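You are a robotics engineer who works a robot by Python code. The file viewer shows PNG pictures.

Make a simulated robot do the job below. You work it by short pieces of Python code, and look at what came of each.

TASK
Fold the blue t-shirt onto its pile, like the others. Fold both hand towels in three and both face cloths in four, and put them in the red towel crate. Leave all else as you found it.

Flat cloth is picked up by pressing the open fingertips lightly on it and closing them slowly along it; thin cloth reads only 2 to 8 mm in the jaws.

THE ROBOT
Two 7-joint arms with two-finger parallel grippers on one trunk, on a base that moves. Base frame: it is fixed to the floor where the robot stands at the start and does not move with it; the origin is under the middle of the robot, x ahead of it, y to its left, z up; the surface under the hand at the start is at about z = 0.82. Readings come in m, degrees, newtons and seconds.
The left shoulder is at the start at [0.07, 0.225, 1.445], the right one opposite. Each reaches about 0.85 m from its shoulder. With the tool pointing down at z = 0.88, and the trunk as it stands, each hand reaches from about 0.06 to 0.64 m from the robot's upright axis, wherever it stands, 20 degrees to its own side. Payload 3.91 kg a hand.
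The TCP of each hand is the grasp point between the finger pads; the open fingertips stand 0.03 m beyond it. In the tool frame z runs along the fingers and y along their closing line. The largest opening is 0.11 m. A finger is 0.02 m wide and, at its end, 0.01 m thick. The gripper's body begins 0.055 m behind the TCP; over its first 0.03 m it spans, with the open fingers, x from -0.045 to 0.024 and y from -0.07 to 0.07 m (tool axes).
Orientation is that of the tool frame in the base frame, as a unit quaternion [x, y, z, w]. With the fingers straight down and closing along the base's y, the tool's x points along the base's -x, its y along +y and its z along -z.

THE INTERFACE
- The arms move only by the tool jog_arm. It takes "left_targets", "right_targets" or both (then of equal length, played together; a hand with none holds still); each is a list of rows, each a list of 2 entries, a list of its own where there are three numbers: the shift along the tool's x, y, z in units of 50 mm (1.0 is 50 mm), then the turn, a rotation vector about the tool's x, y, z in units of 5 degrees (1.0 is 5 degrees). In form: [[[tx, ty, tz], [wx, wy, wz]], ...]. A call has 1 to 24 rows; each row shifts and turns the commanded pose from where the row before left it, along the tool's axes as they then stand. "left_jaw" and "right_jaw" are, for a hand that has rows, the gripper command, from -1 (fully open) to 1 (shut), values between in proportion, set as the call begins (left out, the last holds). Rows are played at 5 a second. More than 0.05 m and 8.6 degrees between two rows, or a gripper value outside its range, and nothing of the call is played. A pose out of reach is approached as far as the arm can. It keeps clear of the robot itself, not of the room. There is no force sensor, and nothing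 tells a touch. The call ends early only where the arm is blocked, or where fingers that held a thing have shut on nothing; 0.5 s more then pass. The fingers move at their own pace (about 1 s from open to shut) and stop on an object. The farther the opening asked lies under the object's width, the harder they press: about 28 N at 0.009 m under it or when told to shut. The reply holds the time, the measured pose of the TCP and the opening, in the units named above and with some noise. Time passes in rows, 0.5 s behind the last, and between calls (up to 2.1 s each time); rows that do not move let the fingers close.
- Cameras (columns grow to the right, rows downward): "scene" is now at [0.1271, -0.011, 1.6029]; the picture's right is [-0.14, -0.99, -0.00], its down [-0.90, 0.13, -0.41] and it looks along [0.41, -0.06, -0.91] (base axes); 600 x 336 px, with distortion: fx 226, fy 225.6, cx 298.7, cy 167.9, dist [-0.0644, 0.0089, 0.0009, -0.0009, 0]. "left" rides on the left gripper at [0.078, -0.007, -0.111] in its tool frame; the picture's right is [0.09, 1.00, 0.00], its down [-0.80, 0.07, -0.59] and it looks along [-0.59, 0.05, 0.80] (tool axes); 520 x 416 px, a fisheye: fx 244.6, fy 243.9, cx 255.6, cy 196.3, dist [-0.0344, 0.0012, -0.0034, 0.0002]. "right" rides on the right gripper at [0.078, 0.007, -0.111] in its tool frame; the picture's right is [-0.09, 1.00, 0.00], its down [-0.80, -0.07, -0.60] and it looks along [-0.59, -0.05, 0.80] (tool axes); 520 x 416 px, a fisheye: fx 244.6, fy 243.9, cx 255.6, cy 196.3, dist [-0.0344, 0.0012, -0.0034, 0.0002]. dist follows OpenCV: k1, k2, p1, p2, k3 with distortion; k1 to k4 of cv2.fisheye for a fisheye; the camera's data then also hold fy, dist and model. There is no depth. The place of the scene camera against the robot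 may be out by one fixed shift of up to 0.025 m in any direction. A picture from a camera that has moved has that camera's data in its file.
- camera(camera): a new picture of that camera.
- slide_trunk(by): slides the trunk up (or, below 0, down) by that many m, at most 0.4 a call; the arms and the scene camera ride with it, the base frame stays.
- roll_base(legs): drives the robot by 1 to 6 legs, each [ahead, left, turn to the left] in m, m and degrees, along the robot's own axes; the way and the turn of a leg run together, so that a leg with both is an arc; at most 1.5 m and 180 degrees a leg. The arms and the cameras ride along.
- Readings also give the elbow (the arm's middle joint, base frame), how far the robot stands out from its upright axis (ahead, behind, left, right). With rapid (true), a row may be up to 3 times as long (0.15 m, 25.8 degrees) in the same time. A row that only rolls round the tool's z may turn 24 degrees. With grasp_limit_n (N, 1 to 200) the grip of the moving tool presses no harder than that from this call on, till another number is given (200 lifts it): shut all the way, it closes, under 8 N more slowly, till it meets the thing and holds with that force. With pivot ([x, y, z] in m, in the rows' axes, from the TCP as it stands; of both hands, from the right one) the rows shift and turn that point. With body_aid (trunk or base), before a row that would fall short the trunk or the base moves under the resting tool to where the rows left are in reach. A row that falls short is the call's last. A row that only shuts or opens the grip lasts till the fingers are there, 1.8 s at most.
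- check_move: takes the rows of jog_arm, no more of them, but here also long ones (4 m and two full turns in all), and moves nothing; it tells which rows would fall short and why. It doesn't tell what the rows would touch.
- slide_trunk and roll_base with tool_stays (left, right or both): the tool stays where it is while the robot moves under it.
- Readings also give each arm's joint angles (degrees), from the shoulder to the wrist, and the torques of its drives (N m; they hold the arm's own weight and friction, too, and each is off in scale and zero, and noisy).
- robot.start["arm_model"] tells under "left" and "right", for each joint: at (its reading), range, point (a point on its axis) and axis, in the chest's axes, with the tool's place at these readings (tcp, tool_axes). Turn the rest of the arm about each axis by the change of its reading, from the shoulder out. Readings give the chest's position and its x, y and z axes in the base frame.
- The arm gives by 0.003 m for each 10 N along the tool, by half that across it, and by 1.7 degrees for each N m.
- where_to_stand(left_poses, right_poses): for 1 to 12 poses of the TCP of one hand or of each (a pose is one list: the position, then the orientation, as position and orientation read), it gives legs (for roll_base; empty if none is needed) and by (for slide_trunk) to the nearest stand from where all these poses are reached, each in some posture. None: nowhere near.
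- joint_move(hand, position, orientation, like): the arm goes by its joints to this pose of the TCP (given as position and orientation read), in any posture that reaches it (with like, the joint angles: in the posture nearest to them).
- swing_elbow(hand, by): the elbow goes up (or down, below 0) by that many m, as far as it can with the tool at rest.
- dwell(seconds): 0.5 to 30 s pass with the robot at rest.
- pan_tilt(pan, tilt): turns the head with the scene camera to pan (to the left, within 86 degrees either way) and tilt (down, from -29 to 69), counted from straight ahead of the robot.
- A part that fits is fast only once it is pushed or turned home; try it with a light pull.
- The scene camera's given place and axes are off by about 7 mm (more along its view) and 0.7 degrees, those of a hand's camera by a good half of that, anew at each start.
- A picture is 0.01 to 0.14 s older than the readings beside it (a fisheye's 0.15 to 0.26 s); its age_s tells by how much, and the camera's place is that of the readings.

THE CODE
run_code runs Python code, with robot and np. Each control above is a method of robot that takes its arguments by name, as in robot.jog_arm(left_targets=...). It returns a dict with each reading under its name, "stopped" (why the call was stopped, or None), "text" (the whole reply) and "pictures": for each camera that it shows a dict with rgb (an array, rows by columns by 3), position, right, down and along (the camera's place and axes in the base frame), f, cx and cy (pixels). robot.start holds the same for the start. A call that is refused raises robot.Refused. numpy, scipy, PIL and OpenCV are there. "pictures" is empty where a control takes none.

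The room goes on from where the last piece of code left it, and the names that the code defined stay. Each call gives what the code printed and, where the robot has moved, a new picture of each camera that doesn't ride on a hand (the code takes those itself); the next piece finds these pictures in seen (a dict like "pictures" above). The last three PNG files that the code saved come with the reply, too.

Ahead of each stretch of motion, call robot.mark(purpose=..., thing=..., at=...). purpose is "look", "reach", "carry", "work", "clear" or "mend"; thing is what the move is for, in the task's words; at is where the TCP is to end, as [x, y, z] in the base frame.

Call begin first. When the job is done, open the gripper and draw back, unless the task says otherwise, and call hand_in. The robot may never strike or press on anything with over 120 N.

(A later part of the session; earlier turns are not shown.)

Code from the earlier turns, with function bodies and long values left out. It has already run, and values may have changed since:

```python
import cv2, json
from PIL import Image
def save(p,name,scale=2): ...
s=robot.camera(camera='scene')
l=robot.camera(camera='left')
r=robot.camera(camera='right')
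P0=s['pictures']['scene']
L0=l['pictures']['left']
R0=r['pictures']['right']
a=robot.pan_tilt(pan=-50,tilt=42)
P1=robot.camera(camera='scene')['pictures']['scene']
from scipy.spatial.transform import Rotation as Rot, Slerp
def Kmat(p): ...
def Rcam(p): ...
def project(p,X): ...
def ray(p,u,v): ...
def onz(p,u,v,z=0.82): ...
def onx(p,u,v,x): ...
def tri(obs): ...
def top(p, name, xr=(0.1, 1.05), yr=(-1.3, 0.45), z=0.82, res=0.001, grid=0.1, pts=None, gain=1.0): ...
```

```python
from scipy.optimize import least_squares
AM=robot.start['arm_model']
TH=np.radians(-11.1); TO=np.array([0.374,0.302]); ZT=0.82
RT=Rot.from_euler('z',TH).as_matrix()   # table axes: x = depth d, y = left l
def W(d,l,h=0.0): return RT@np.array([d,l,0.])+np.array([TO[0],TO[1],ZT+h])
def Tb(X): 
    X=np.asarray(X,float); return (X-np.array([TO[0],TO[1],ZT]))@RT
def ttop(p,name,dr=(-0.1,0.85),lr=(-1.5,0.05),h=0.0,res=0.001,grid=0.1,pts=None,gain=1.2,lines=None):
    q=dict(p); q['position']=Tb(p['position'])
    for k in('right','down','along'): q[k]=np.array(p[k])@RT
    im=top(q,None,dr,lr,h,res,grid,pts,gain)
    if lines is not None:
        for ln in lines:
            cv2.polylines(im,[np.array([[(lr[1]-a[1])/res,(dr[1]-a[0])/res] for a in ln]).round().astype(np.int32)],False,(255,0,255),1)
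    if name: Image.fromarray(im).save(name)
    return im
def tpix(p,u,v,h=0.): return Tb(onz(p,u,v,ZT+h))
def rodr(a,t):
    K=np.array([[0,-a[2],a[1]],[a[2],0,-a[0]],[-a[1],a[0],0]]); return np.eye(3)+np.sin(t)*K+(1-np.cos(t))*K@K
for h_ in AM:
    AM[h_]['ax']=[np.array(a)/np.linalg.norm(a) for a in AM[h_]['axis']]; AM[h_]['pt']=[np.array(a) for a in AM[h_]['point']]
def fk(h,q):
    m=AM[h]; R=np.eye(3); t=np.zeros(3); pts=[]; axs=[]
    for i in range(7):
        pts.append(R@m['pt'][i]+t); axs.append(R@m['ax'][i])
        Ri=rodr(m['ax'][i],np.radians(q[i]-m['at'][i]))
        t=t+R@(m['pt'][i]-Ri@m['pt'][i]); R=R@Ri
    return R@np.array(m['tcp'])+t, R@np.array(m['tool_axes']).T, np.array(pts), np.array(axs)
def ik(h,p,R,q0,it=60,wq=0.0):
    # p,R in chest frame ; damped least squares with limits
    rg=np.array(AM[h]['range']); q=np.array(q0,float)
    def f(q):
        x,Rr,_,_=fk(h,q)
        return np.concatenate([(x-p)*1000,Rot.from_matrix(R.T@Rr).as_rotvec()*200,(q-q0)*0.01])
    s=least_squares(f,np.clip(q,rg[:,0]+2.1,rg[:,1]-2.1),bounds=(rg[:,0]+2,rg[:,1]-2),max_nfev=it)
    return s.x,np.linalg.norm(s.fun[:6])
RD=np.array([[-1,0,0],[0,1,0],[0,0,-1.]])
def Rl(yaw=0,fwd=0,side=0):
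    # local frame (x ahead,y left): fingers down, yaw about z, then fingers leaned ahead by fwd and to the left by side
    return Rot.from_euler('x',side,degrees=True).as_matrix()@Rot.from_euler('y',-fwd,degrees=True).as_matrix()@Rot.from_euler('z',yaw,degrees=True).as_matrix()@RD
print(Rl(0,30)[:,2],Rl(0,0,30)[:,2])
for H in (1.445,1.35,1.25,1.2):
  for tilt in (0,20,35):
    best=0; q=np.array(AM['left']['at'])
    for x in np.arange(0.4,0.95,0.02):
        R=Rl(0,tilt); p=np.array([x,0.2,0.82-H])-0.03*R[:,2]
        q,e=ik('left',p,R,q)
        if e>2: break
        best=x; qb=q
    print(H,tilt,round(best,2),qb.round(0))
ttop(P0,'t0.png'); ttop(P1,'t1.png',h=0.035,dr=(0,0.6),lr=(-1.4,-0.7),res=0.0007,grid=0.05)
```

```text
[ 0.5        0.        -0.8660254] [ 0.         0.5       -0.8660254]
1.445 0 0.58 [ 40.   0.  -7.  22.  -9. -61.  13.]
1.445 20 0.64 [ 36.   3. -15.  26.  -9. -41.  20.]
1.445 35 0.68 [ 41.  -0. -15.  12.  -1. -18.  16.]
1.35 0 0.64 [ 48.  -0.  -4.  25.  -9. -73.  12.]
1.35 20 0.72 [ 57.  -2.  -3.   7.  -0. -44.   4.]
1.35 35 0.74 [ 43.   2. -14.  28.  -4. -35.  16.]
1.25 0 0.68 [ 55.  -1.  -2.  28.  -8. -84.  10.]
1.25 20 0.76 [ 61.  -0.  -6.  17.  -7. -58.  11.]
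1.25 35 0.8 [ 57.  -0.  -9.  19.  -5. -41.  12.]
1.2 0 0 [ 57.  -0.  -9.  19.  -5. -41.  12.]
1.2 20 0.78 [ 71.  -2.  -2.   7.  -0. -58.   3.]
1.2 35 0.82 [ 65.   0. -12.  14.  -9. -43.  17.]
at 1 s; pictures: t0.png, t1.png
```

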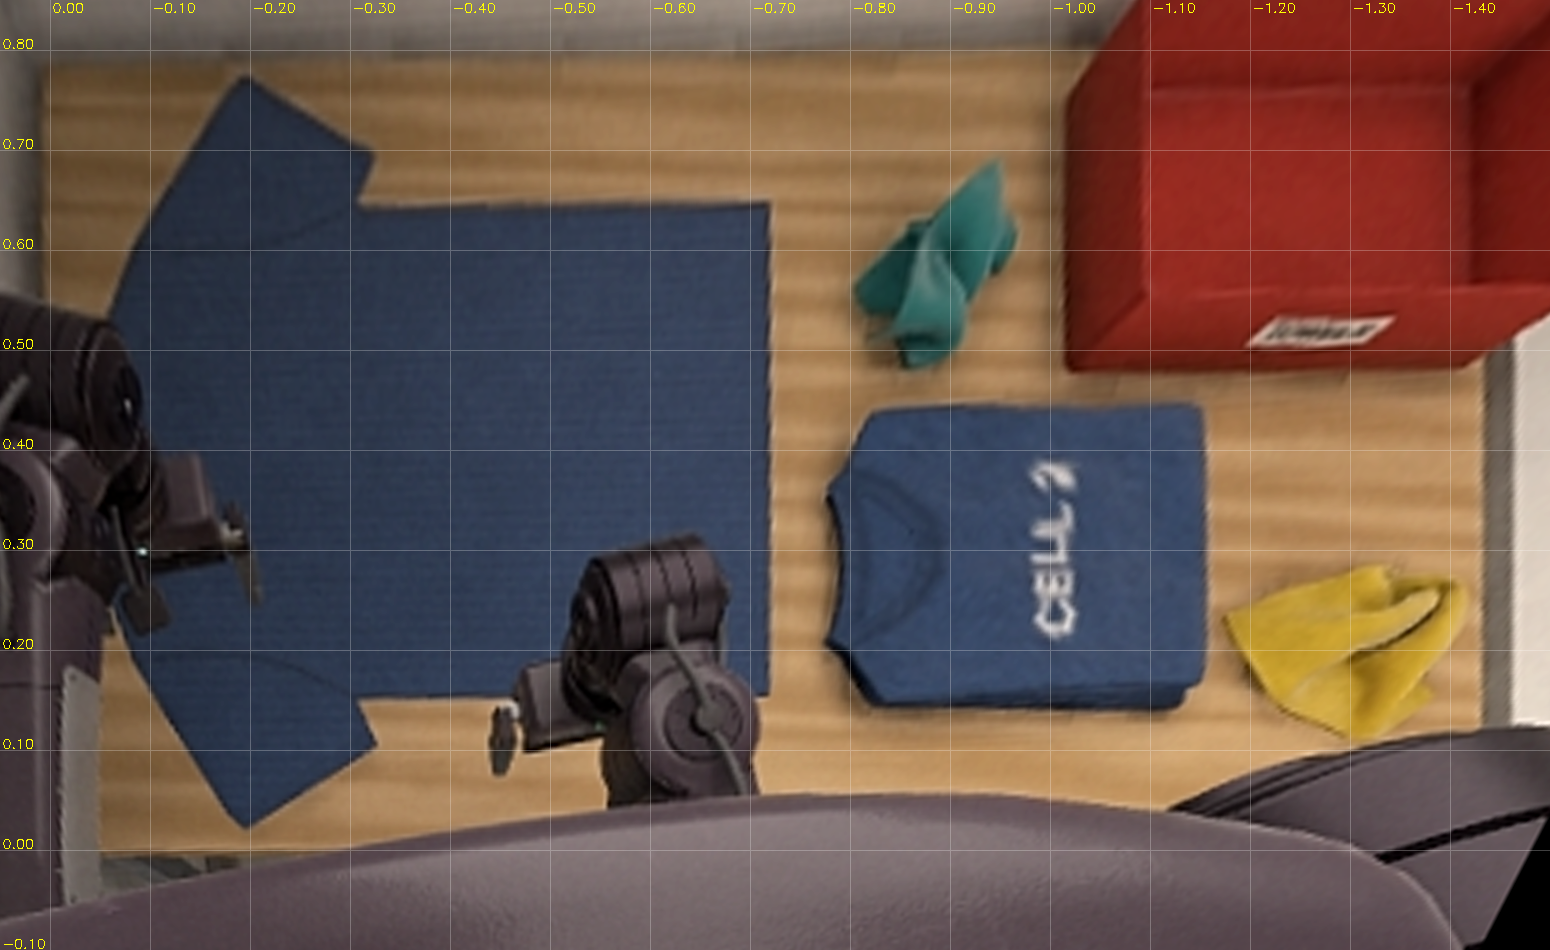

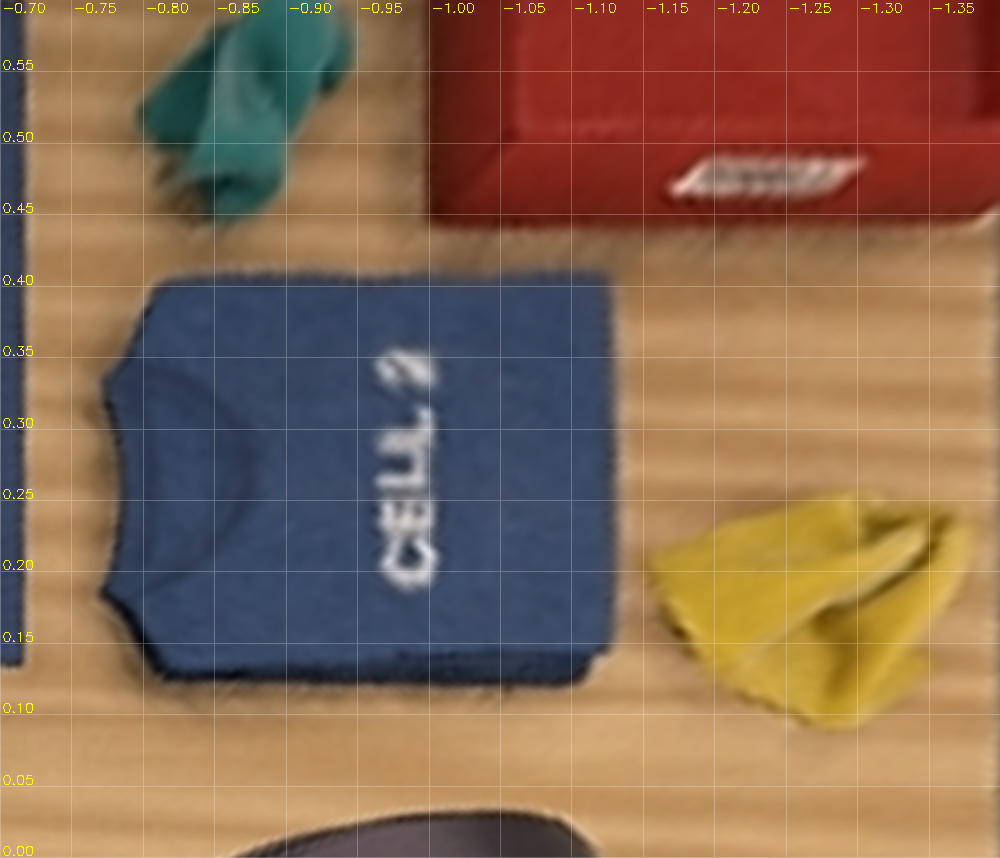

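```python
ST={'r':a}; CMD={}
def upd(r,reset=False):
    ST['r']=r
    if r.get('stopped'): print('STOPPED:',r['stopped'])
    if reset or r.get('stopped'):
        for h in('left','right'): CMD[h]=meas(h)
    return r
def meas(h,r=None):
    r=r or ST['r']; return np.array(r[h+'_position'],float),Rot.from_quat(r[h+'_orientation']).as_matrix()
def tip(h,r=None):
    p,R=meas(h,r); return Tb(p+0.03*R[:,2])
def basepose(r=None):
    r=r or ST['r']; x,y,th=r['robot x, y, heading']; t=Tb([x,y,ZT]); return t[0],t[1],th-np.degrees(TH)
def leg_to(d,l,hd):
    d0,l0,h0=basepose(); dt=np.radians(hd-h0); m=np.radians((hd+h0)/2)
    v=np.array([d-d0,l-l0]); c,s_=np.cos(m),np.sin(m); v=np.array([c*v[0]+s_*v[1],-s_*v[0]+c*v[1]])
    if abs(dt)>1e-3: v=v*(dt/2)/np.sin(dt/2)
    return [float(v[0]),float(v[1]),float(hd-h0)]
def status(r=None):
    r=r or ST['r']
    print('t',r['time'],'base',np.round(basepose(r),3),'H',r['chest position'][2],'head',r['head pan, tilt'])
    for h in('left','right'):
        e=(meas(h,r)[0]-CMD[h][0])*1000 if h in CMD else np.zeros(3)
        print(h,'tip',tip(h,r).round(4),'err mm',(e@RT).round(1),'w',r[h+'_grip_width'],'q',r[h+'_joint angles'],'elbow',Tb(r[h+'_elbow']).round(2),'tau',r[h+'_joint torques'])
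def cam(c): return robot.camera(camera=c)['pictures'][c]
print(basepose())
robot.mark(purpose='reach',thing='blue t-shirt',at=W(0.06,-0.21,0.03).tolist())
upd(robot.pan_tilt(pan=0,tilt=58))
upd(robot.roll_base(legs=[leg_to(-0.30,-0.47,0)]),True)
upd(robot.slide_trunk(by=-0.12,tool_stays='both'),True)
status()
P2=cam('scene'); L2=cam('left'); R2=cam('right')
ttop(P2,'t0.png'); ttop(L2,'t1.png',lr=(-0.9,0.1)); ttop(R2,'t2.png',lr=(-1.3,0.1))
```

```text
(np.float64(-0.30682409661081705), np.float64(-0.3688709716675412), np.float64(11.2))
t 5.4 base [-0.298 -0.468 -0.2  ] H 1.4448 head [0.1, 58.0]
left tip [ 0.1816 -0.3748  0.1633] err mm [0. 0. 0.] w 0.11 q [9.9, -5.0, -13.6, 90.3, -12.8, -101.4, 26.8] elbow [-0.16 -0.27  0.33] tau [12.4, -4.88, -0.14, 9.88, 0.1, 0.0, 0.06]
right tip [ 0.0149 -0.6657  0.1341] err mm [0. 0. 0.] w 0.11 q [-25.6, 3.9, -7.2, 120.4, 5.4, -94.6, 2.8] elbow [-0.35 -0.71  0.35] tau [2.18, 0.19, -0.03, 7.59, 0.01, -0.07, -0.06]
at 5 s; pictures: scene, t0.png, t1.png, t2.png
```

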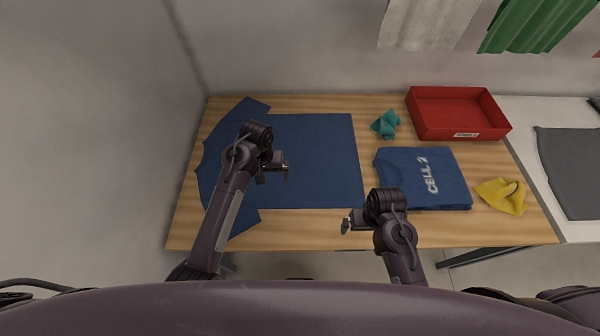

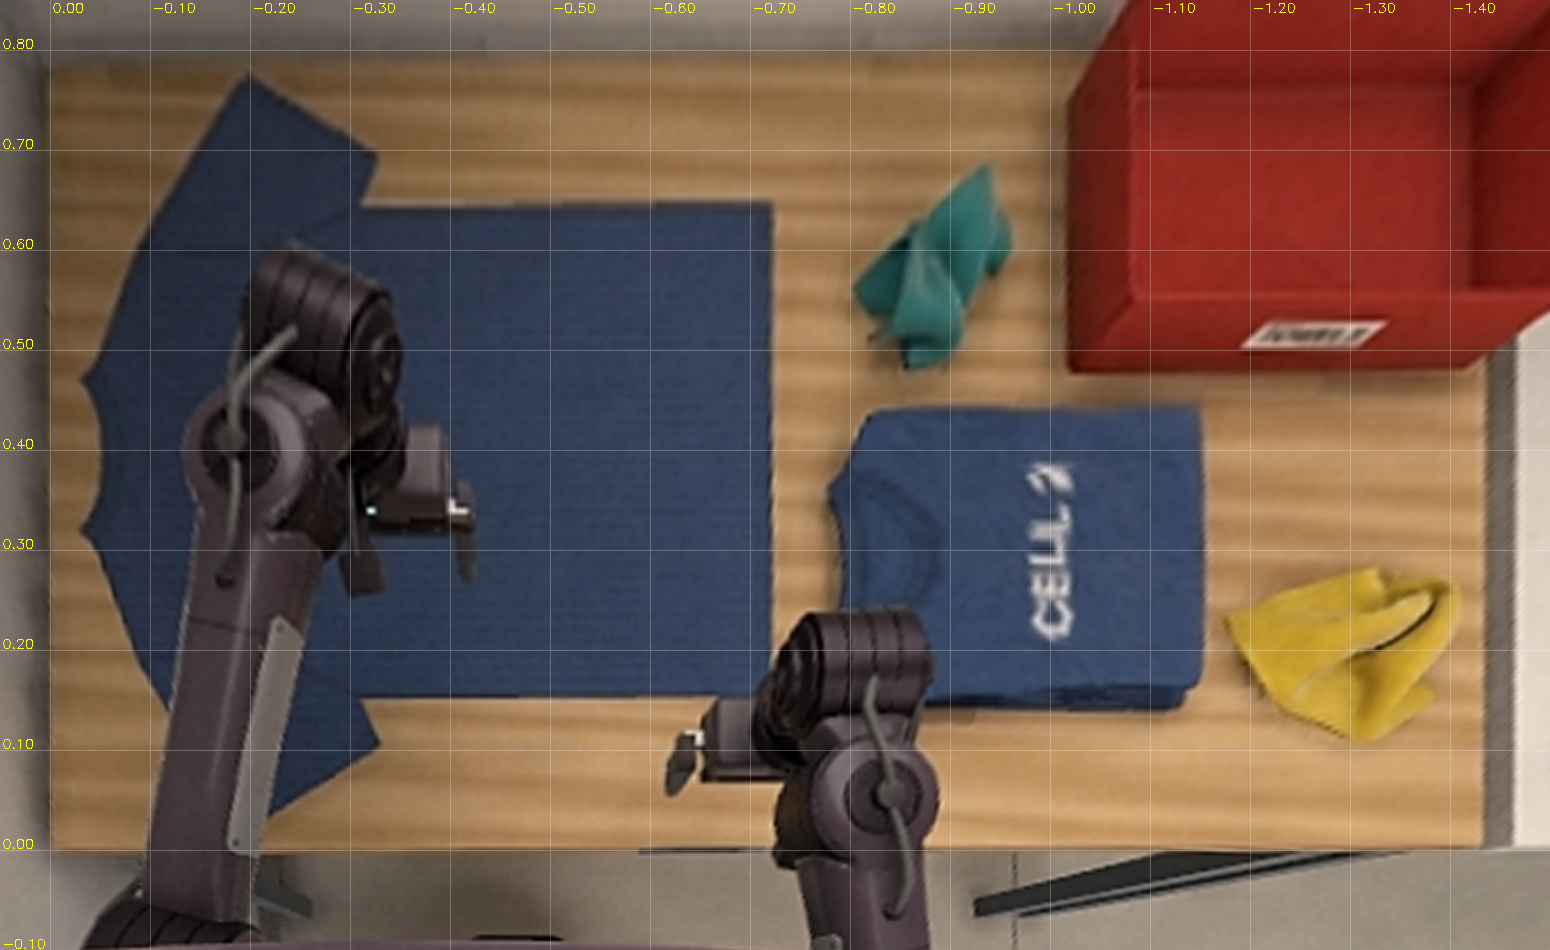

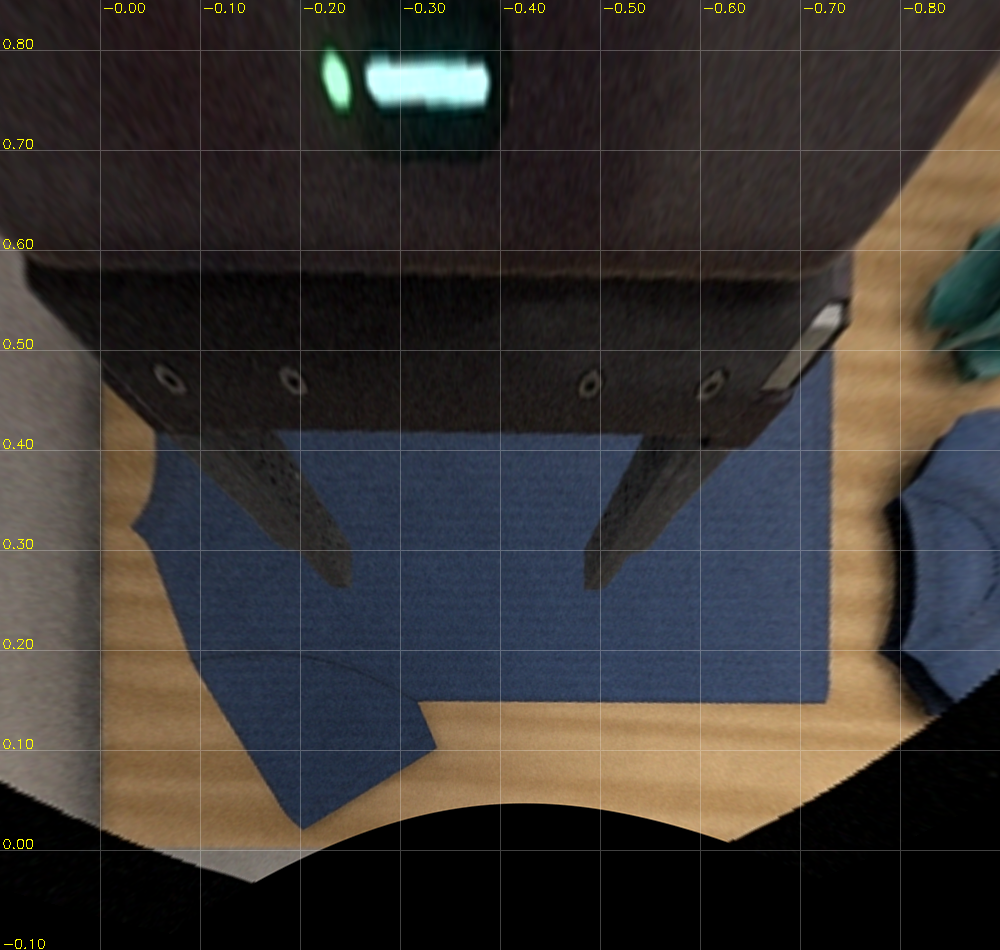

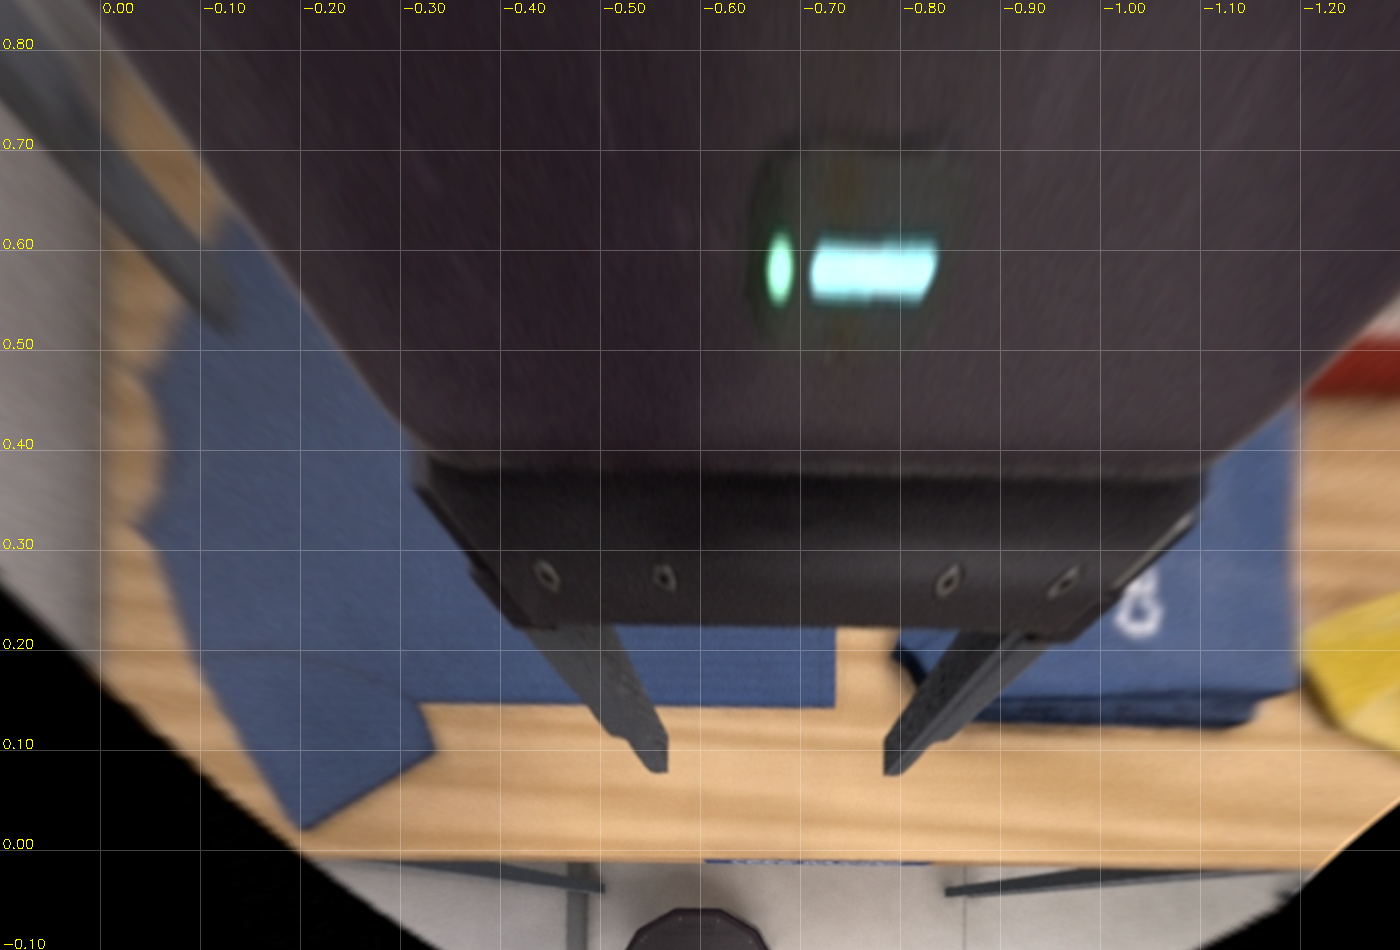

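```python
print(ST['r']['text'])
def crop(p,name,u0,v0,u1,v1,sc=6,gain=1.0):
    im=np.clip(p['rgb'][v0:v1,u0:u1].astype(float)*gain,0,255).astype(np.uint8)
    Image.fromarray(im).resize(((u1-u0)*sc,(v1-v0)*sc),Image.LANCZOS).save(name)
def avg(c,n=6):
    ps=[cam(c) for i in range(n)]; p=dict(ps[-1]); p['rgb']=np.mean([q['rgb'] for q in ps],0).round().astype(np.uint8); return p
R2=avg('right'); P2=avg('scene')
save(R2,'right.png',3); crop(P2,'c.png',350,0,600,280,5,1.3)
```

```text
time: 5.4
left_position: [0.4801, -0.1008, 1.0133]
left_orientation: [0.098, 0.995, 0.001, -0.001]
left_grip_width: 0.11
left_joint angles: [9.9, -5.0, -13.6, 90.3, -12.8, -101.4, 26.8]
left_joint torques: [12.4, -4.88, -0.14, 9.88, 0.1, 0.0, 0.06]
left_elbow: [0.164, 0.067, 1.154]
right_position: [0.2605, -0.3542, 0.9841]
right_orientation: [0.098, 0.995, 0.001, -0.001]
right_grip_width: 0.11
right_joint angles: [-25.6, 3.9, -7.2, 120.4, 5.4, -94.6, 2.8]
right_joint torques: [2.18, 0.19, -0.03, 7.59, 0.01, -0.07, -0.06]
right_elbow: [-0.101, -0.326, 1.166]
right hand out of reach, approached as far as the arm can: row 1
trunk travel left (down, up): [-0.939, 0.001]
robot x, y, heading: [-0.0089, -0.0993, -11.3]
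stands out: [0.53, 0.26, 0.28, 0.3]
chest position: [-0.0094, -0.0979, 1.4448]
chest axes: [[0.9805, -0.1965, -0.0024], [0.1965, 0.9805, 0.0008], [0.0022, -0.0013, 1.0]]
head pan, tilt: [0.1, 58.0]
at 5 s; pictures: right.png, c.png
```

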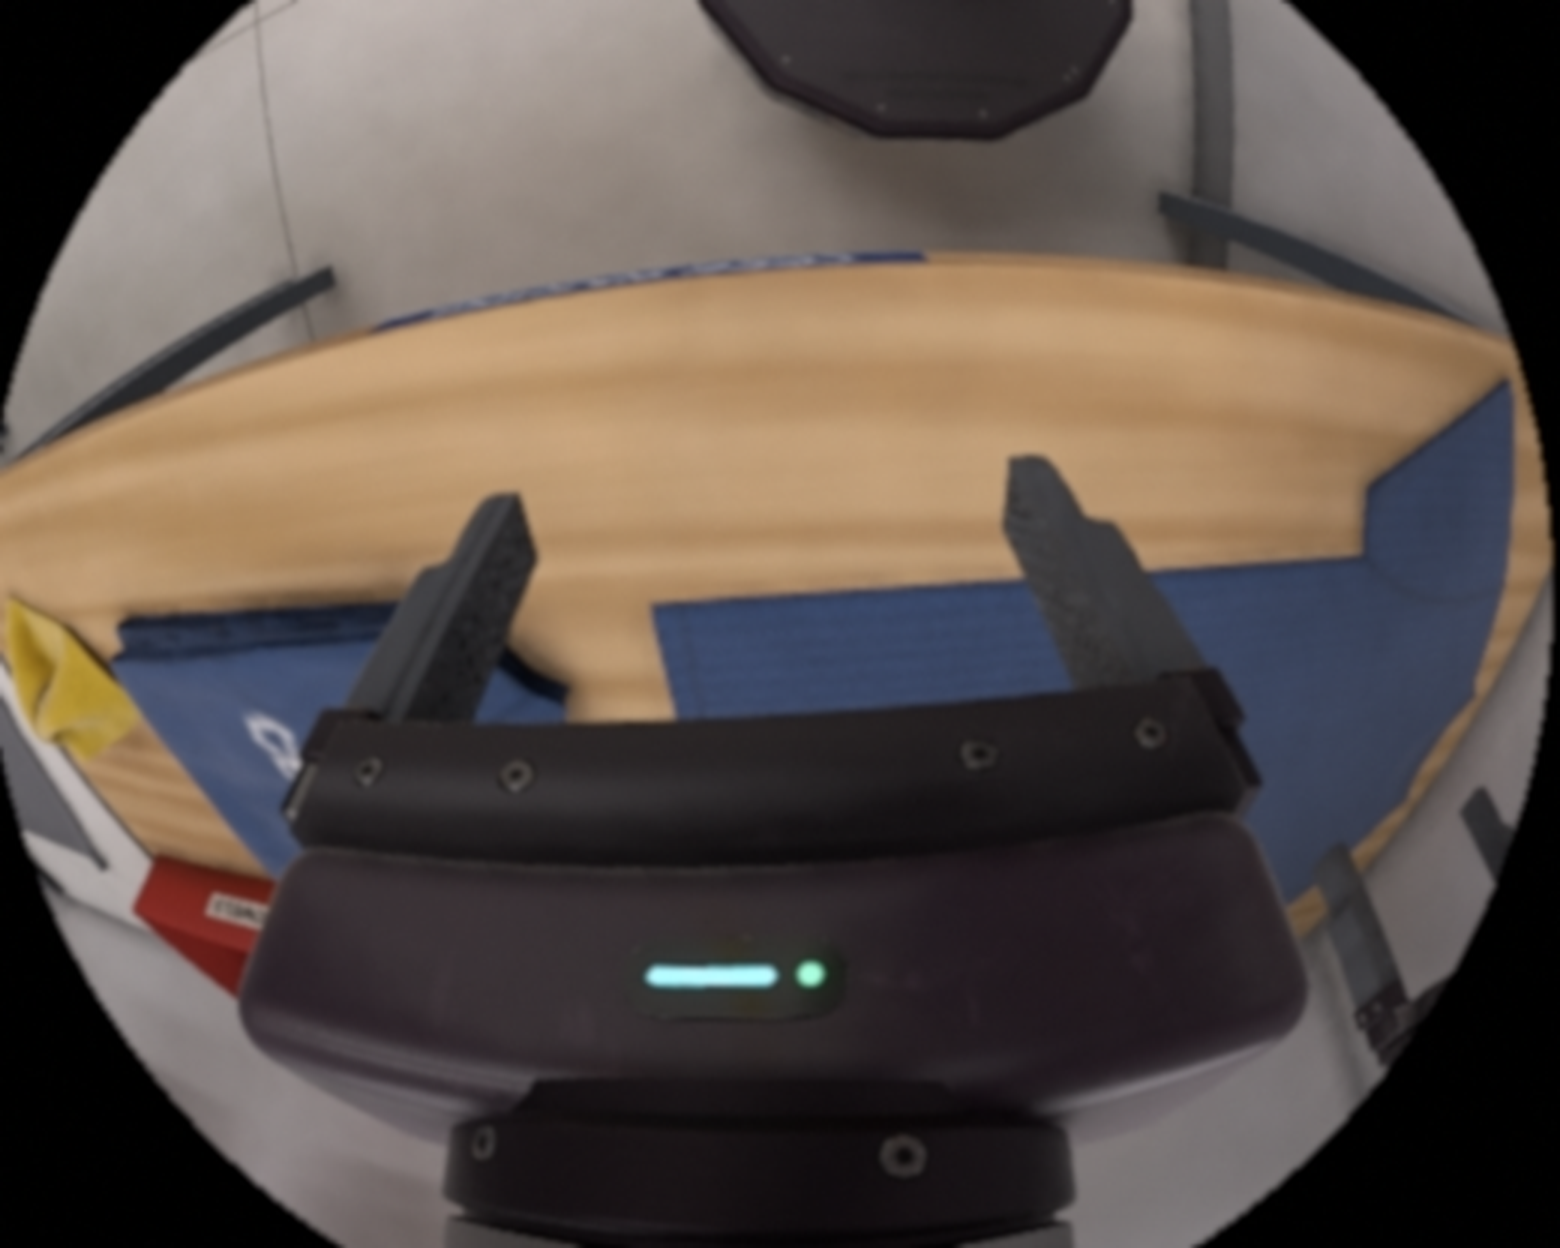

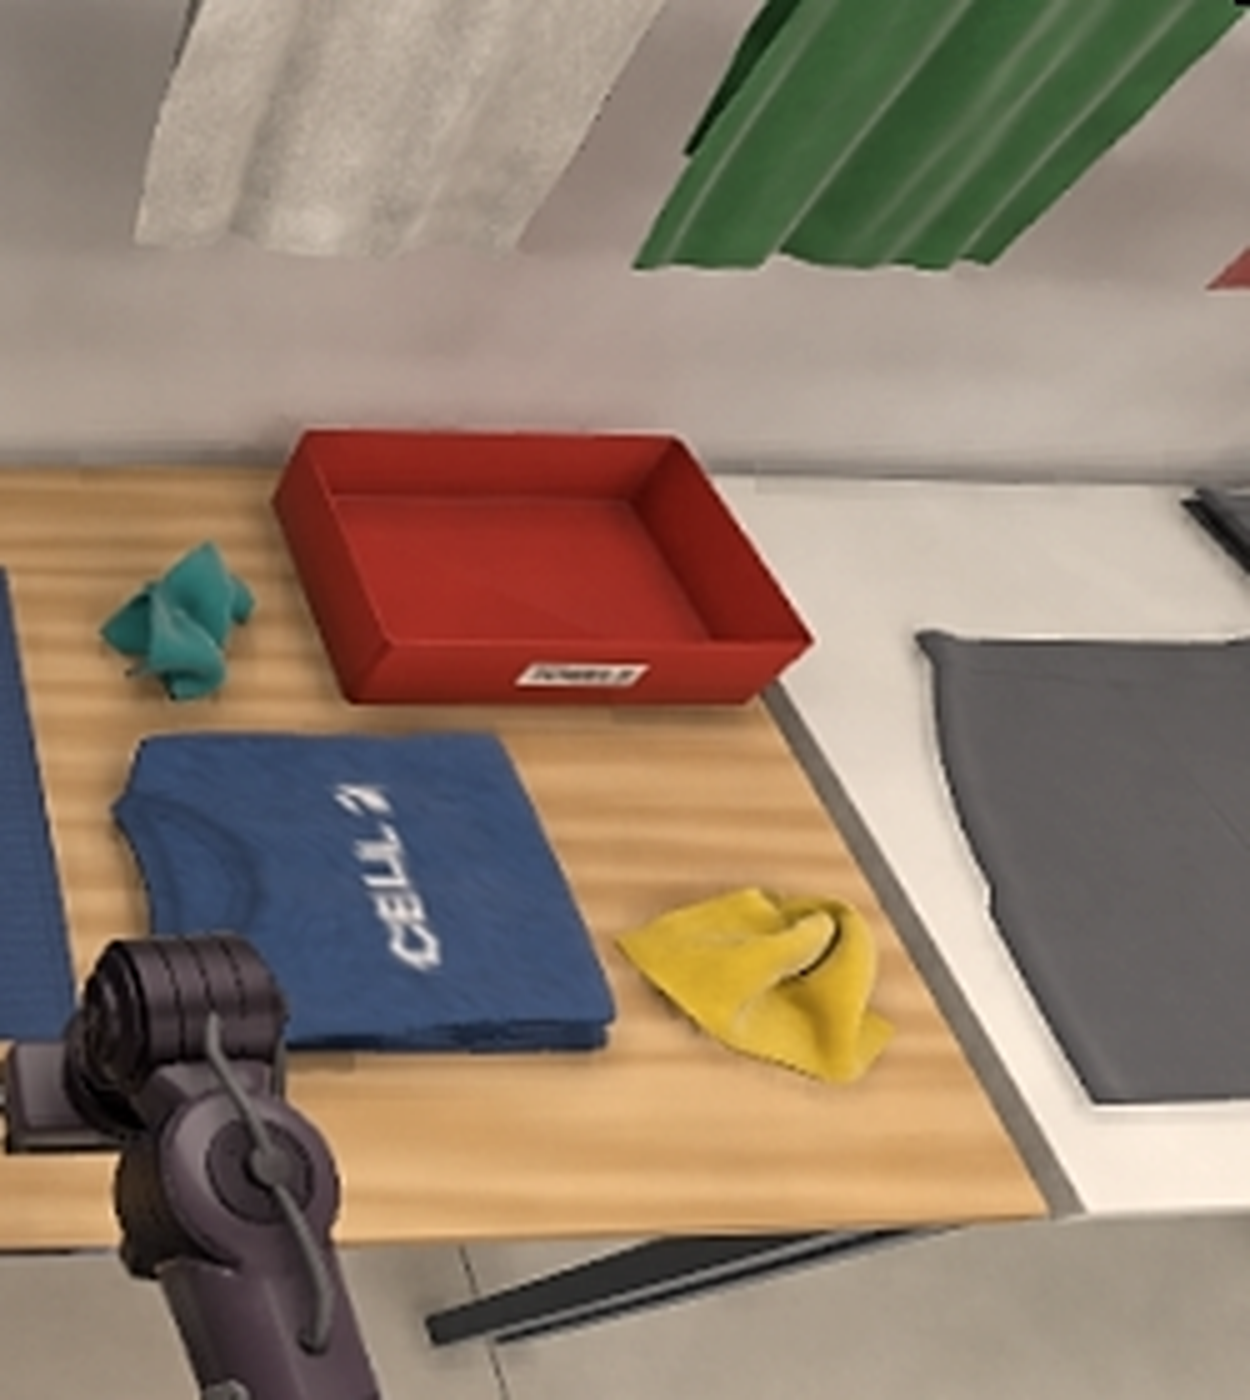

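```python
def TP(d,l,h,yaw=0,fwd=0,side=0):
    # pose from fingertip-centre place in the table frame
    R=RT@Rl(yaw,fwd,side); return (W(d,l,h)-0.03*R[:,2],R)
def chest(base=None,H=None):
    r=ST['r']
    if base is None:
        c=np.array(r['chest position']); A=np.array(r['chest axes']).T
    else:
        c=W(base[0],base[1],0); c[2]=r['chest position'][2]; A=RT@Rot.from_euler('z',base[2],degrees=True).as_matrix()
    if H is not None: c[2]=H
    return c,A
def feas(h,poses,base=None,H=None,q0=None,verbose=False):
    c,A=chest(base,H); q=np.array(ST['r'][h+'_joint angles'] if q0 is None else q0,float); out=[]
    for p,R in poses:
        q,e=ik(h,A.T@(p-c),A.T@R,q); out.append((e,q))
        if verbose: print(Tb(p+0.03*R[:,2]).round(3),round(e,1),q.round(0),Tb(c+A@fk(h,q)[2][3]).round(2))
    E=np.array([o[0] for o in out]); Q=np.array([o[1] for o in out])
    return E,Q
def arc(dF,r0,r1,l,t0,t1,a0=0,hk=0.8,hend=0.012,n=8):
    o=[]
    for a in np.linspace(a0,180,n+1):
        u=a/180; r=r0+(r1-r0)*u
        o.append((dF-r*np.cos(np.radians(a)),l,hk*r*np.sin(np.radians(a))+hend*u,0,t0+(t1-t0)*u))
    return o
for bd,H in[(-0.3,1.445),(-0.3,1.38),(-0.25,1.445),(-0.25,1.4)]:
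  for t1 in(-15,-30):
    Lp=[TP(0.058,-0.212,0,0,25)]+[TP(*a) for a in arc(0.069,0.2,0.195,-0.23,25,t1,a0=20)]
    Rp=[TP(0.165,-0.695,0,0,25)]+[TP(*a) for a in arc(0.069,0.095,0.088,-0.71,25,-35,a0=20)]
    for h,pp in(('left',Lp),('right',Rp)):
        E,Q=feas(h,pp,(bd,-0.47,0),H); print(bd,H,t1,h,E.round(0),'q6',Q[:,5].round(0),'q4',Q[:,3].round(0))
```

```text
-0.3 1.445 -15 left [ 0.  0.  0.  0.  0.  0.  0.  0.  0. 17.] q6 [ -42.  -38.  -54.  -75.  -91. -100. -101.  -96.  -86.  -69.] q4 [ 97. 121. 130. 131. 125. 111.  93.  71.  42.   7.]
-0.3 1.445 -15 right [ 0.  0.  0.  0.  0.  0.  0.  0.  0. 10.] q6 [ -48.  -49.  -64.  -78.  -89.  -97. -101. -102.  -98.  -86.] q4 [ 82. 110. 112. 110. 103.  93.  80.  63.  41.   7.]
-0.3 1.445 -30 left [ 0.  0.  0.  0.  0.  0.  0.  0. 13. 58.] q6 [ -42.  -40.  -60.  -83. -100. -108. -109. -102.  -82.  -77.] q4 [ 97. 121. 129. 130. 121. 105.  84.  55.   7.   7.]
-0.3 1.445 -30 right [ 0.  0.  0.  0.  0.  0.  0.  0.  0. 10.] q6 [ -48.  -49.  -64.  -78.  -89.  -97. -101. -102.  -98.  -86.] q4 [ 82. 110. 112. 110. 103.  93.  80.  63.  41.   7.]
-0.3 1.38 -15 left [0. 0. 0. 0. 0. 0. 0. 0. 0. 0.] q6 [ -51.  -45.  -58.  -85. -103. -111. -111. -107.  -99.  -87.] q4 [110. 133. 142. 142. 133. 119. 101.  80.  58.  29.]
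-0.3 1.38 -15 right [0. 0. 0. 0. 0. 0. 0. 0. 0. 0.] q6 [ -58.  -58.  -74.  -88. -100. -107. -111. -113. -111. -108.] q4 [ 96. 123. 124. 121. 114. 104.  91.  77.  60.  40.]
-0.3 1.38 -30 left [ 0.  0.  0.  0.  0. 17. 20.  1.  0. 32.] q6 [ -51.  -47.  -62.  -94. -112. -113. -113. -113. -101.  -86.] q4 [110. 134. 140. 139. 129. 115.  94.  67.  31.   7.]
-0.3 1.38 -30 right [0. 0. 0. 0. 0. 0. 0. 0. 0. 0.] q6 [ -58.  -58.  -74.  -88. -100. -107. -111. -113. -111. -108.] q4 [ 96. 123. 124. 121. 114. 104.  91.  77.  60.  40.]
-0.25 1.445 -15 left [0. 0. 0. 0. 0. 0. 0. 0. 0. 0.] q6 [ -38.  -33.  -48.  -64.  -87.  -99. -102.  -99.  -92.  -80.] q4 [101. 120. 131. 135. 131. 119. 102.  82.  59.  31.]
-0.25 1.445 -15 right [0. 0. 0. 0. 0. 0. 0. 0. 0. 0.] q6 [ -46.  -44.  -59.  -74.  -87.  -96. -102. -104. -103.  -99.] q4 [ 90. 113. 116. 116. 111. 102.  91.  76.  59.  38.]
-0.25 1.445 -30 left [ 0.  0.  0.  0.  0.  0.  0.  0.  0. 28.] q6 [ -38.  -35.  -52.  -74.  -99. -111. -113. -108.  -96.  -80.] q4 [101. 121. 132. 133. 126. 112.  92.  68.  34.   7.]
-0.25 1.445 -30 right [0. 0. 0. 0. 0. 0. 0. 0. 0. 0.] q6 [ -46.  -44.  -59.  -74.  -87.  -96. -102. -104. -103.  -99.] q4 [ 90. 113. 116. 116. 111. 102.  91.  76.  59.  38.]
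-0.25 1.4 -15 left [0. 0. 0. 0. 0. 0. 0. 0. 0. 0.] q6 [-43. -38. -52. -58. -39. -26. -19. -15.  -9.  31.] q4 [111. 129. 140. 142. 135. 120. 101.  78.  51.  20.]
-0.25 1.4 -15 right [0. 0. 0. 0. 0. 0. 0. 0. 0. 0.] q6 [ -53.  -49.  -65.  -81.  -94. -104. -109. -112. -112. -110.] q4 [100. 122. 125. 124. 118. 110.  98.  85.  70.  53.]
-0.25 1.4 -30 left [ 0.  0.  0.  0.  0.  0.  0.  0.  1. 38.] q6 [-43. -40. -55. -50. -28. -14.  -4.   7.  52.  51.] q4 [111. 130. 141. 140. 131. 114.  91.  61.  22.  19.]
-0.25 1.4 -30 right [0. 0. 0. 0. 0. 0. 0. 0. 0. 0.] q6 [ -53.  -49.  -65.  -81.  -94. -104. -109. -112. -112. -110.] q4 [100. 122. 125. 124. 118. 110.  98.  85.  70.  53.]
at 5 s; pictures: none, as the robot has not moved
```

```python
from scipy.interpolate import PchipInterpolator
PAR={}
def topar(p,R,near=None):
    e=Rot.from_matrix(RT.T@R@RD.T).as_euler('XYZ',degrees=True); t=Tb(p+0.03*R[:,2]); y=e[2]
    if near is not None: y=y+360*np.round((near-y)/360)
    return np.array([t[0],t[1],t[2],y,-e[1],e[0]])
def resync():
    for h in('left','right'):
        CMD[h]=meas(h); PAR[h]=topar(*CMD[h],near=PAR[h][3] if h in PAR else None)
def jaw(w): return float(np.clip(1-w/0.055,-1,1))
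def full(a,prev):
    a=list(a); return np.array(a+list(prev[len(a):]),float)
def plan(L=None,R=None,v=0.2,w=35,n=None,ramp=0.25,start=None):
    hs={h:x for h,x in(('left',L),('right',R)) if x is not None}
    K={}
    for h,x in hs.items():
        k=[np.array((start or PAR)[h],float)]
        for a in x: k.append(full(a,k[-1]))
        K[h]=np.array(k)
    m=len(next(iter(K.values())))
    assert all(len(k)==m for k in K.values())
    vs=np.broadcast_to(v,m-1); c=np.zeros(m-1)
    for h,k in K.items():
        for i in range(m-1):
            a,b=TP(*k[i]),TP(*k[i+1])
            ang=max(np.degrees(Rot.from_matrix(a[1].T@b[1]).magnitude()),np.abs(k[i+1,3:]-k[i,3:]).max())
            c[i]=max(c[i],np.linalg.norm(k[i+1,:3]-k[i,:3])/vs[i],np.linalg.norm(a[0]-b[0])/vs[i],ang/w,1e-3)
    T=np.concatenate([[0],np.cumsum(c)])
    tr=min(0.5,ramp*T[-1]); N=n or max(1,int(np.ceil((T[-1]+tr)/0.2)))
    while True:
        tt=np.linspace(0,1,1001); rr=max(tr/(T[-1]+tr),1e-3); sp=np.minimum(1,np.minimum(tt,1-tt)/rr); S=np.cumsum(sp); S=(S-S[0])/(S[-1]-S[0])
        u=np.interp(np.arange(1,N+1)/N,tt,S)*T[-1]
        out={h:PchipInterpolator(T,k,axis=0)(u) for h,k in K.items()}
        ok=True
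        for h in out:
            ps=[TP(*K[h][0])]+[TP(*a) for a in out[h]]
            for a,b in zip(ps,ps[1:]):
                rv=np.degrees(Rot.from_matrix(a[1].T@b[1]).as_rotvec())
                if np.linalg.norm(a[0]-b[0])>0.048 or np.linalg.norm(rv)>8.3: ok=False
        if ok: return out
        N+=1
def torows(h,pars):
    p,R=CMD[h]; rows=[]
    for a in pars:
        p1,R1=TP(*a)
        rows.append([(R.T@(p1-p)/0.05).tolist(),(np.degrees(Rot.from_matrix(R.T@R1).as_rotvec())/5).tolist()]); p,R=p1,R1
    return rows
def notes(r):
    return [ln for ln in r['text'].split('\n') if not any(ln.startswith(k) for k in('time','left_','right_','trunk travel','robot x','stands out','chest','head pan'))]
def check(pl):
    N=len(next(iter(pl.values()))); idx=np.unique(np.linspace(0,N-1,min(N,24)).round().astype(int))
    r=robot.check_move(**{h+'_targets':torows(h,pl[h][idx]) for h in pl}); print('check',N,'rows:',r['text']); return r
def play(pl,lw=None,rw=None,**kw):
    N=len(next(iter(pl.values()))); nc=int(np.ceil(N/24)); cuts=np.linspace(0,N,nc+1).round().astype(int)
    for i in range(nc):
        args=dict(kw)
        for h in pl:
            args[h+'_targets']=torows(h,pl[h][cuts[i]:cuts[i+1]])
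            w_=lw if h=='left' else rw
            if w_ is not None and i==0: args[h+'_jaw']=jaw(w_)
        r=robot.jog_arm(**args); ST['r']=r
        for h in pl: PAR[h]=pl[h][cuts[i+1]-1].copy(); CMD[h]=TP(*PAR[h])
        nt=notes(r)
        if nt: print('NOTE',nt)
        if r.get('stopped') or any('out of reach' in x for x in nt):
            print('STOPPED',r.get('stopped')); resync(); raise RuntimeError('stopped')
    return r
def go(L=None,R=None,lw=None,rw=None,v=0.2,w=35,n=None,ramp=0.25,**kw):
    return play(plan(L,R,v,w,n,ramp),lw,rw,**kw)
def grip(lw=None,rw=None,n=1,**kw):
    pl={h:np.array([PAR[h]]*n) for h,x in(('left',lw),('right',rw)) if x is not None}
    return play(pl,lw,rw,**kw)
def trunk(H,**kw):
    r=robot.slide_trunk(by=float(H-ST['r']['chest position'][2]),**kw); upd(r); 
    if notes(r): print('NOTE',notes(r))
    resync()
def base(d,l,hd,**kw):
    r=robot.roll_base(legs=[leg_to(d,l,hd)],**kw); upd(r)
    if notes(r): print('NOTE',notes(r))
    resync()
def mark(purpose,thing,d,l,h): robot.mark(purpose=purpose,thing=thing,at=W(d,l,h+0.03).round(3).tolist())
mark('reach','blue t-shirt',0.06,-0.213,0)
trunk(1.39)
pl=plan(L=[(0.06,-0.213,0.025,0,20,0)],R=[(0.168,-0.697,0.025,0,20,0)])
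check(pl)
play(pl,0.04,0.04); status()
L3=avg('left',3); R3=avg('right',3); save(L3,'left.png'); save(R3,'right.png')
```

```text
check 8 rows: every row is in reach
NOTE ["left joints allow a turn about the tool's z of: [270.0, -50.0]", "right joints allow a turn about the tool's z of: [30.0, -310.0]"]
t 9.3 base [-0.298 -0.468 -0.2  ] H 1.3896 head [0.1, 58.0]
left tip [ 0.0599 -0.2119  0.0246] err mm [-0.1  1.3 -0.4] w 0.0404 q [-30.8, 9.6, 3.8, 112.5, -18.8, -60.4, 21.6] elbow [-0.37 -0.19  0.31] tau [2.3, 1.5, 1.46, 9.64, 0.27, 0.23, 0.08]
right tip [ 0.1666 -0.6974  0.0253] err mm [-1.5 -0.4  0.3] w 0.04 q [-10.6, -1.4, 1.7, 97.7, 0.7, -66.9, -2.9] elbow [-0.27 -0.68  0.27] tau [6.41, -0.36, 0.09, 7.88, -0.08, 0.26, -0.05]
at 9 s; pictures: scene, left.png, right.png
```

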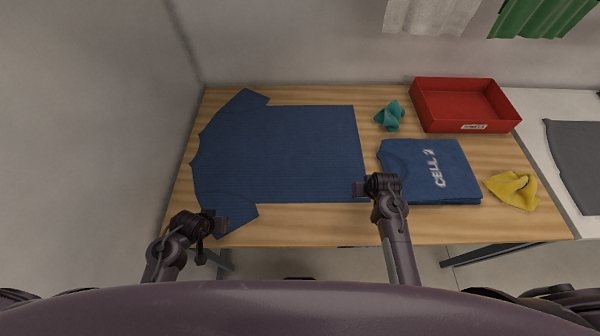

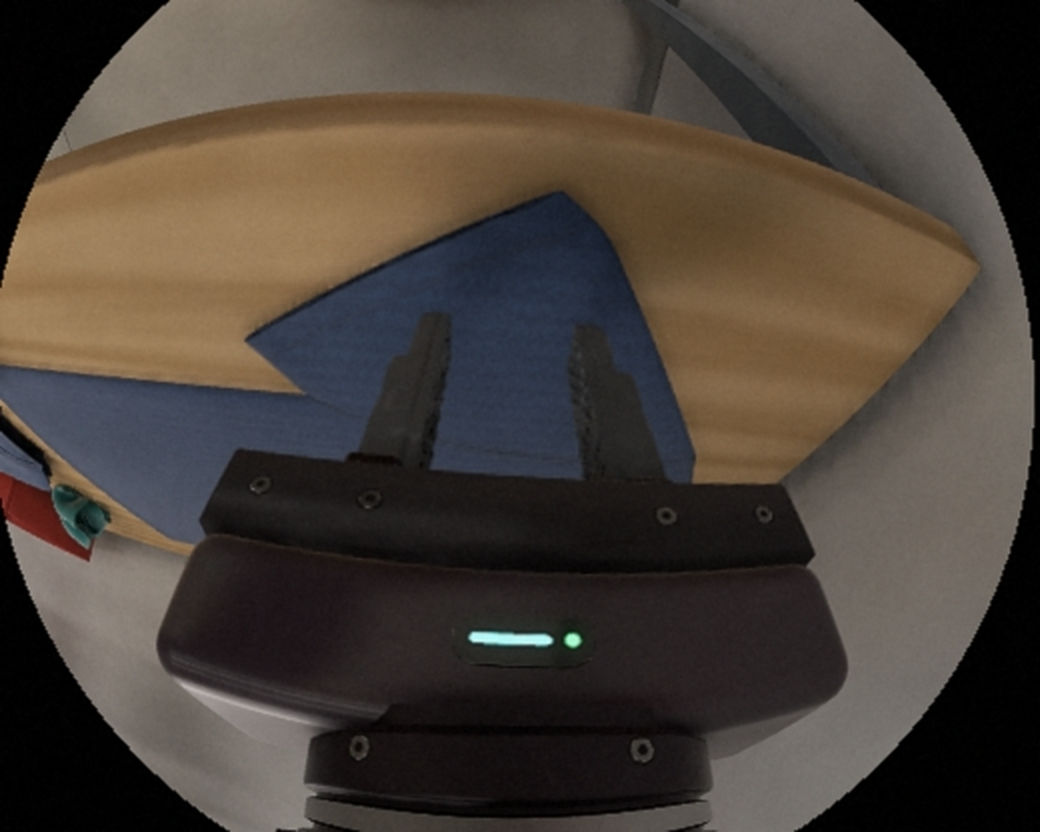

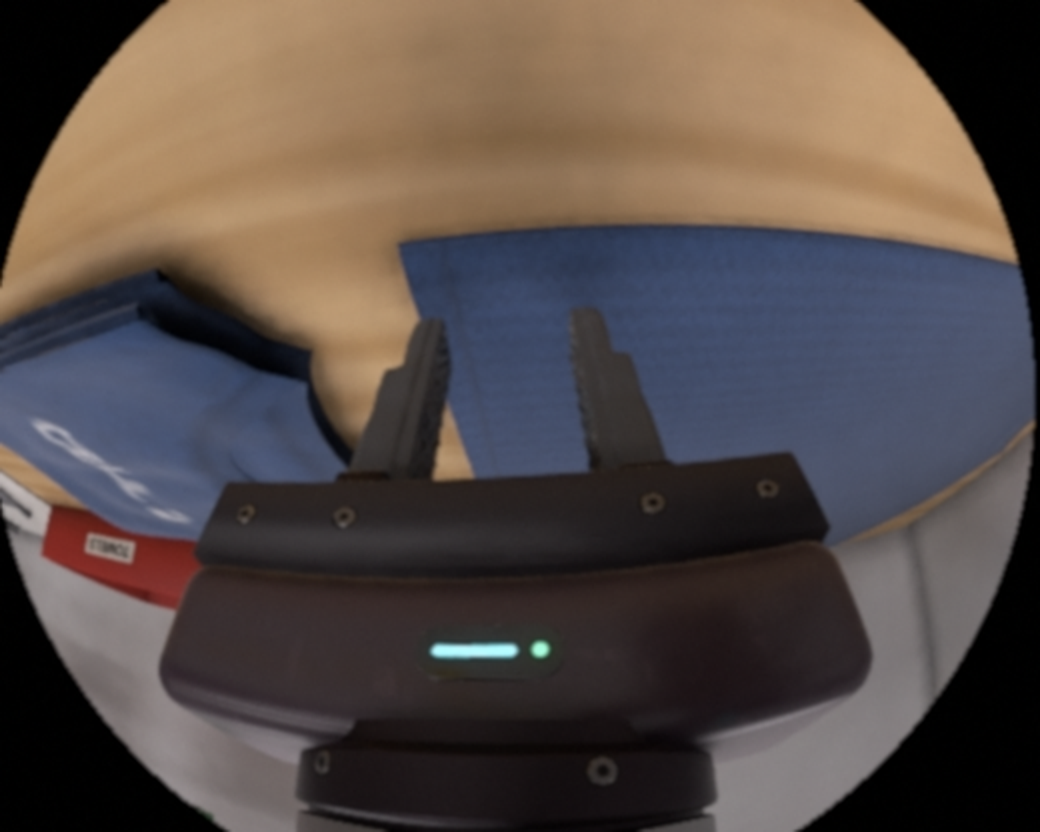

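```python
def fingers(h,w=None):
    p,R=meas(h); w=ST['r'][h+'_grip_width'] if w is None else w
    return [[p+R@np.array([x,sg*(w/2+y),0.03]) for x,y in((-.01,0),(.01,0),(.01,.01),(-.01,.01),(-.01,0))] for sg in(-1,1)]
def overlay(p,name,lines=(),pts=(),sc=2,gain=1.3,box=None):
    im=cv2.resize(np.clip(p['rgb']*float(gain),0,255).astype(np.uint8),None,fx=sc,fy=sc,interpolation=cv2.INTER_CUBIC)
    for ln in lines: cv2.polylines(im,[((project(p,np.array(ln))+.5)*sc-.5).round().astype(np.int32)],False,(255,0,255),1)
    for q in pts: cv2.circle(im,tuple(((project(p,np.array(q))+.5)*sc-.5).round().astype(int).tolist()),4,(0,255,0),1)
    if box: im=im[box[1]*sc:box[3]*sc,box[0]*sc:box[2]*sc]
    if name: Image.fromarray(im).save(name)
    return im
def h2(u,v): return (u+.5)/2-.5,(v+.5)/2-.5
X,e=tri([(L3,*h2(563,190)),(L0,*h2(551,14)),(L2,*project(L2,W(0.021,-0.203)))]); print(Tb(X),e)
X,e=tri([(L3,*h2(244,339)),(L0,*h2(306,96)),(L2,*project(L2,W(0.102,-0.337)))]); print(Tb(X),e)
X,e=tri([(L3,*h2(981,265)),(L0,*h2(829,122))]); print(Tb(X),e)
X,e=tri([(R3,*h2(398,243)),(R0,*h2(201,342)),(R2,653/3-.33,604/3-.33)]); print(Tb(X),e)
a1=overlay(L3,None,fingers('left'),sc=4,box=(150,70,370,250)); a2=overlay(R3,None,fingers('right'),sc=4,box=(150,70,370,250))
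Image.fromarray(np.hstack([a1,a2])).save('c.png')
ttop(L3,'t1.png',dr=(-0.03,0.25),lr=(-0.4,-0.05),res=0.0004,grid=0.02)
ttop(R3,'t2.png',dr=(0.05,0.33),lr=(-0.9,-0.55),res=0.0004,grid=0.02)
```

```text
[ 0.02013367 -0.19985372 -0.00309522] [array([ 0.8, -1.2]), array([-1.3,  0. ]), array([0.8, 0.3])]
[ 0.10255711 -0.33518386 -0.00099179] [array([ 1.1, -1.2]), array([-2. , -0.3]), array([1.3, 0.6])]
[ 0.00239062  0.00498244 -0.00443297] [array([-0.9,  0. ]), array([ 0.6, -0.2])]
[ 0.14662011 -0.73486153 -0.00452027] [array([ 0.9, -2. ]), array([-0.2,  0.5]), array([-0.4,  0.4])]
at 9 s; pictures: c.png, t1.png, t2.png
```

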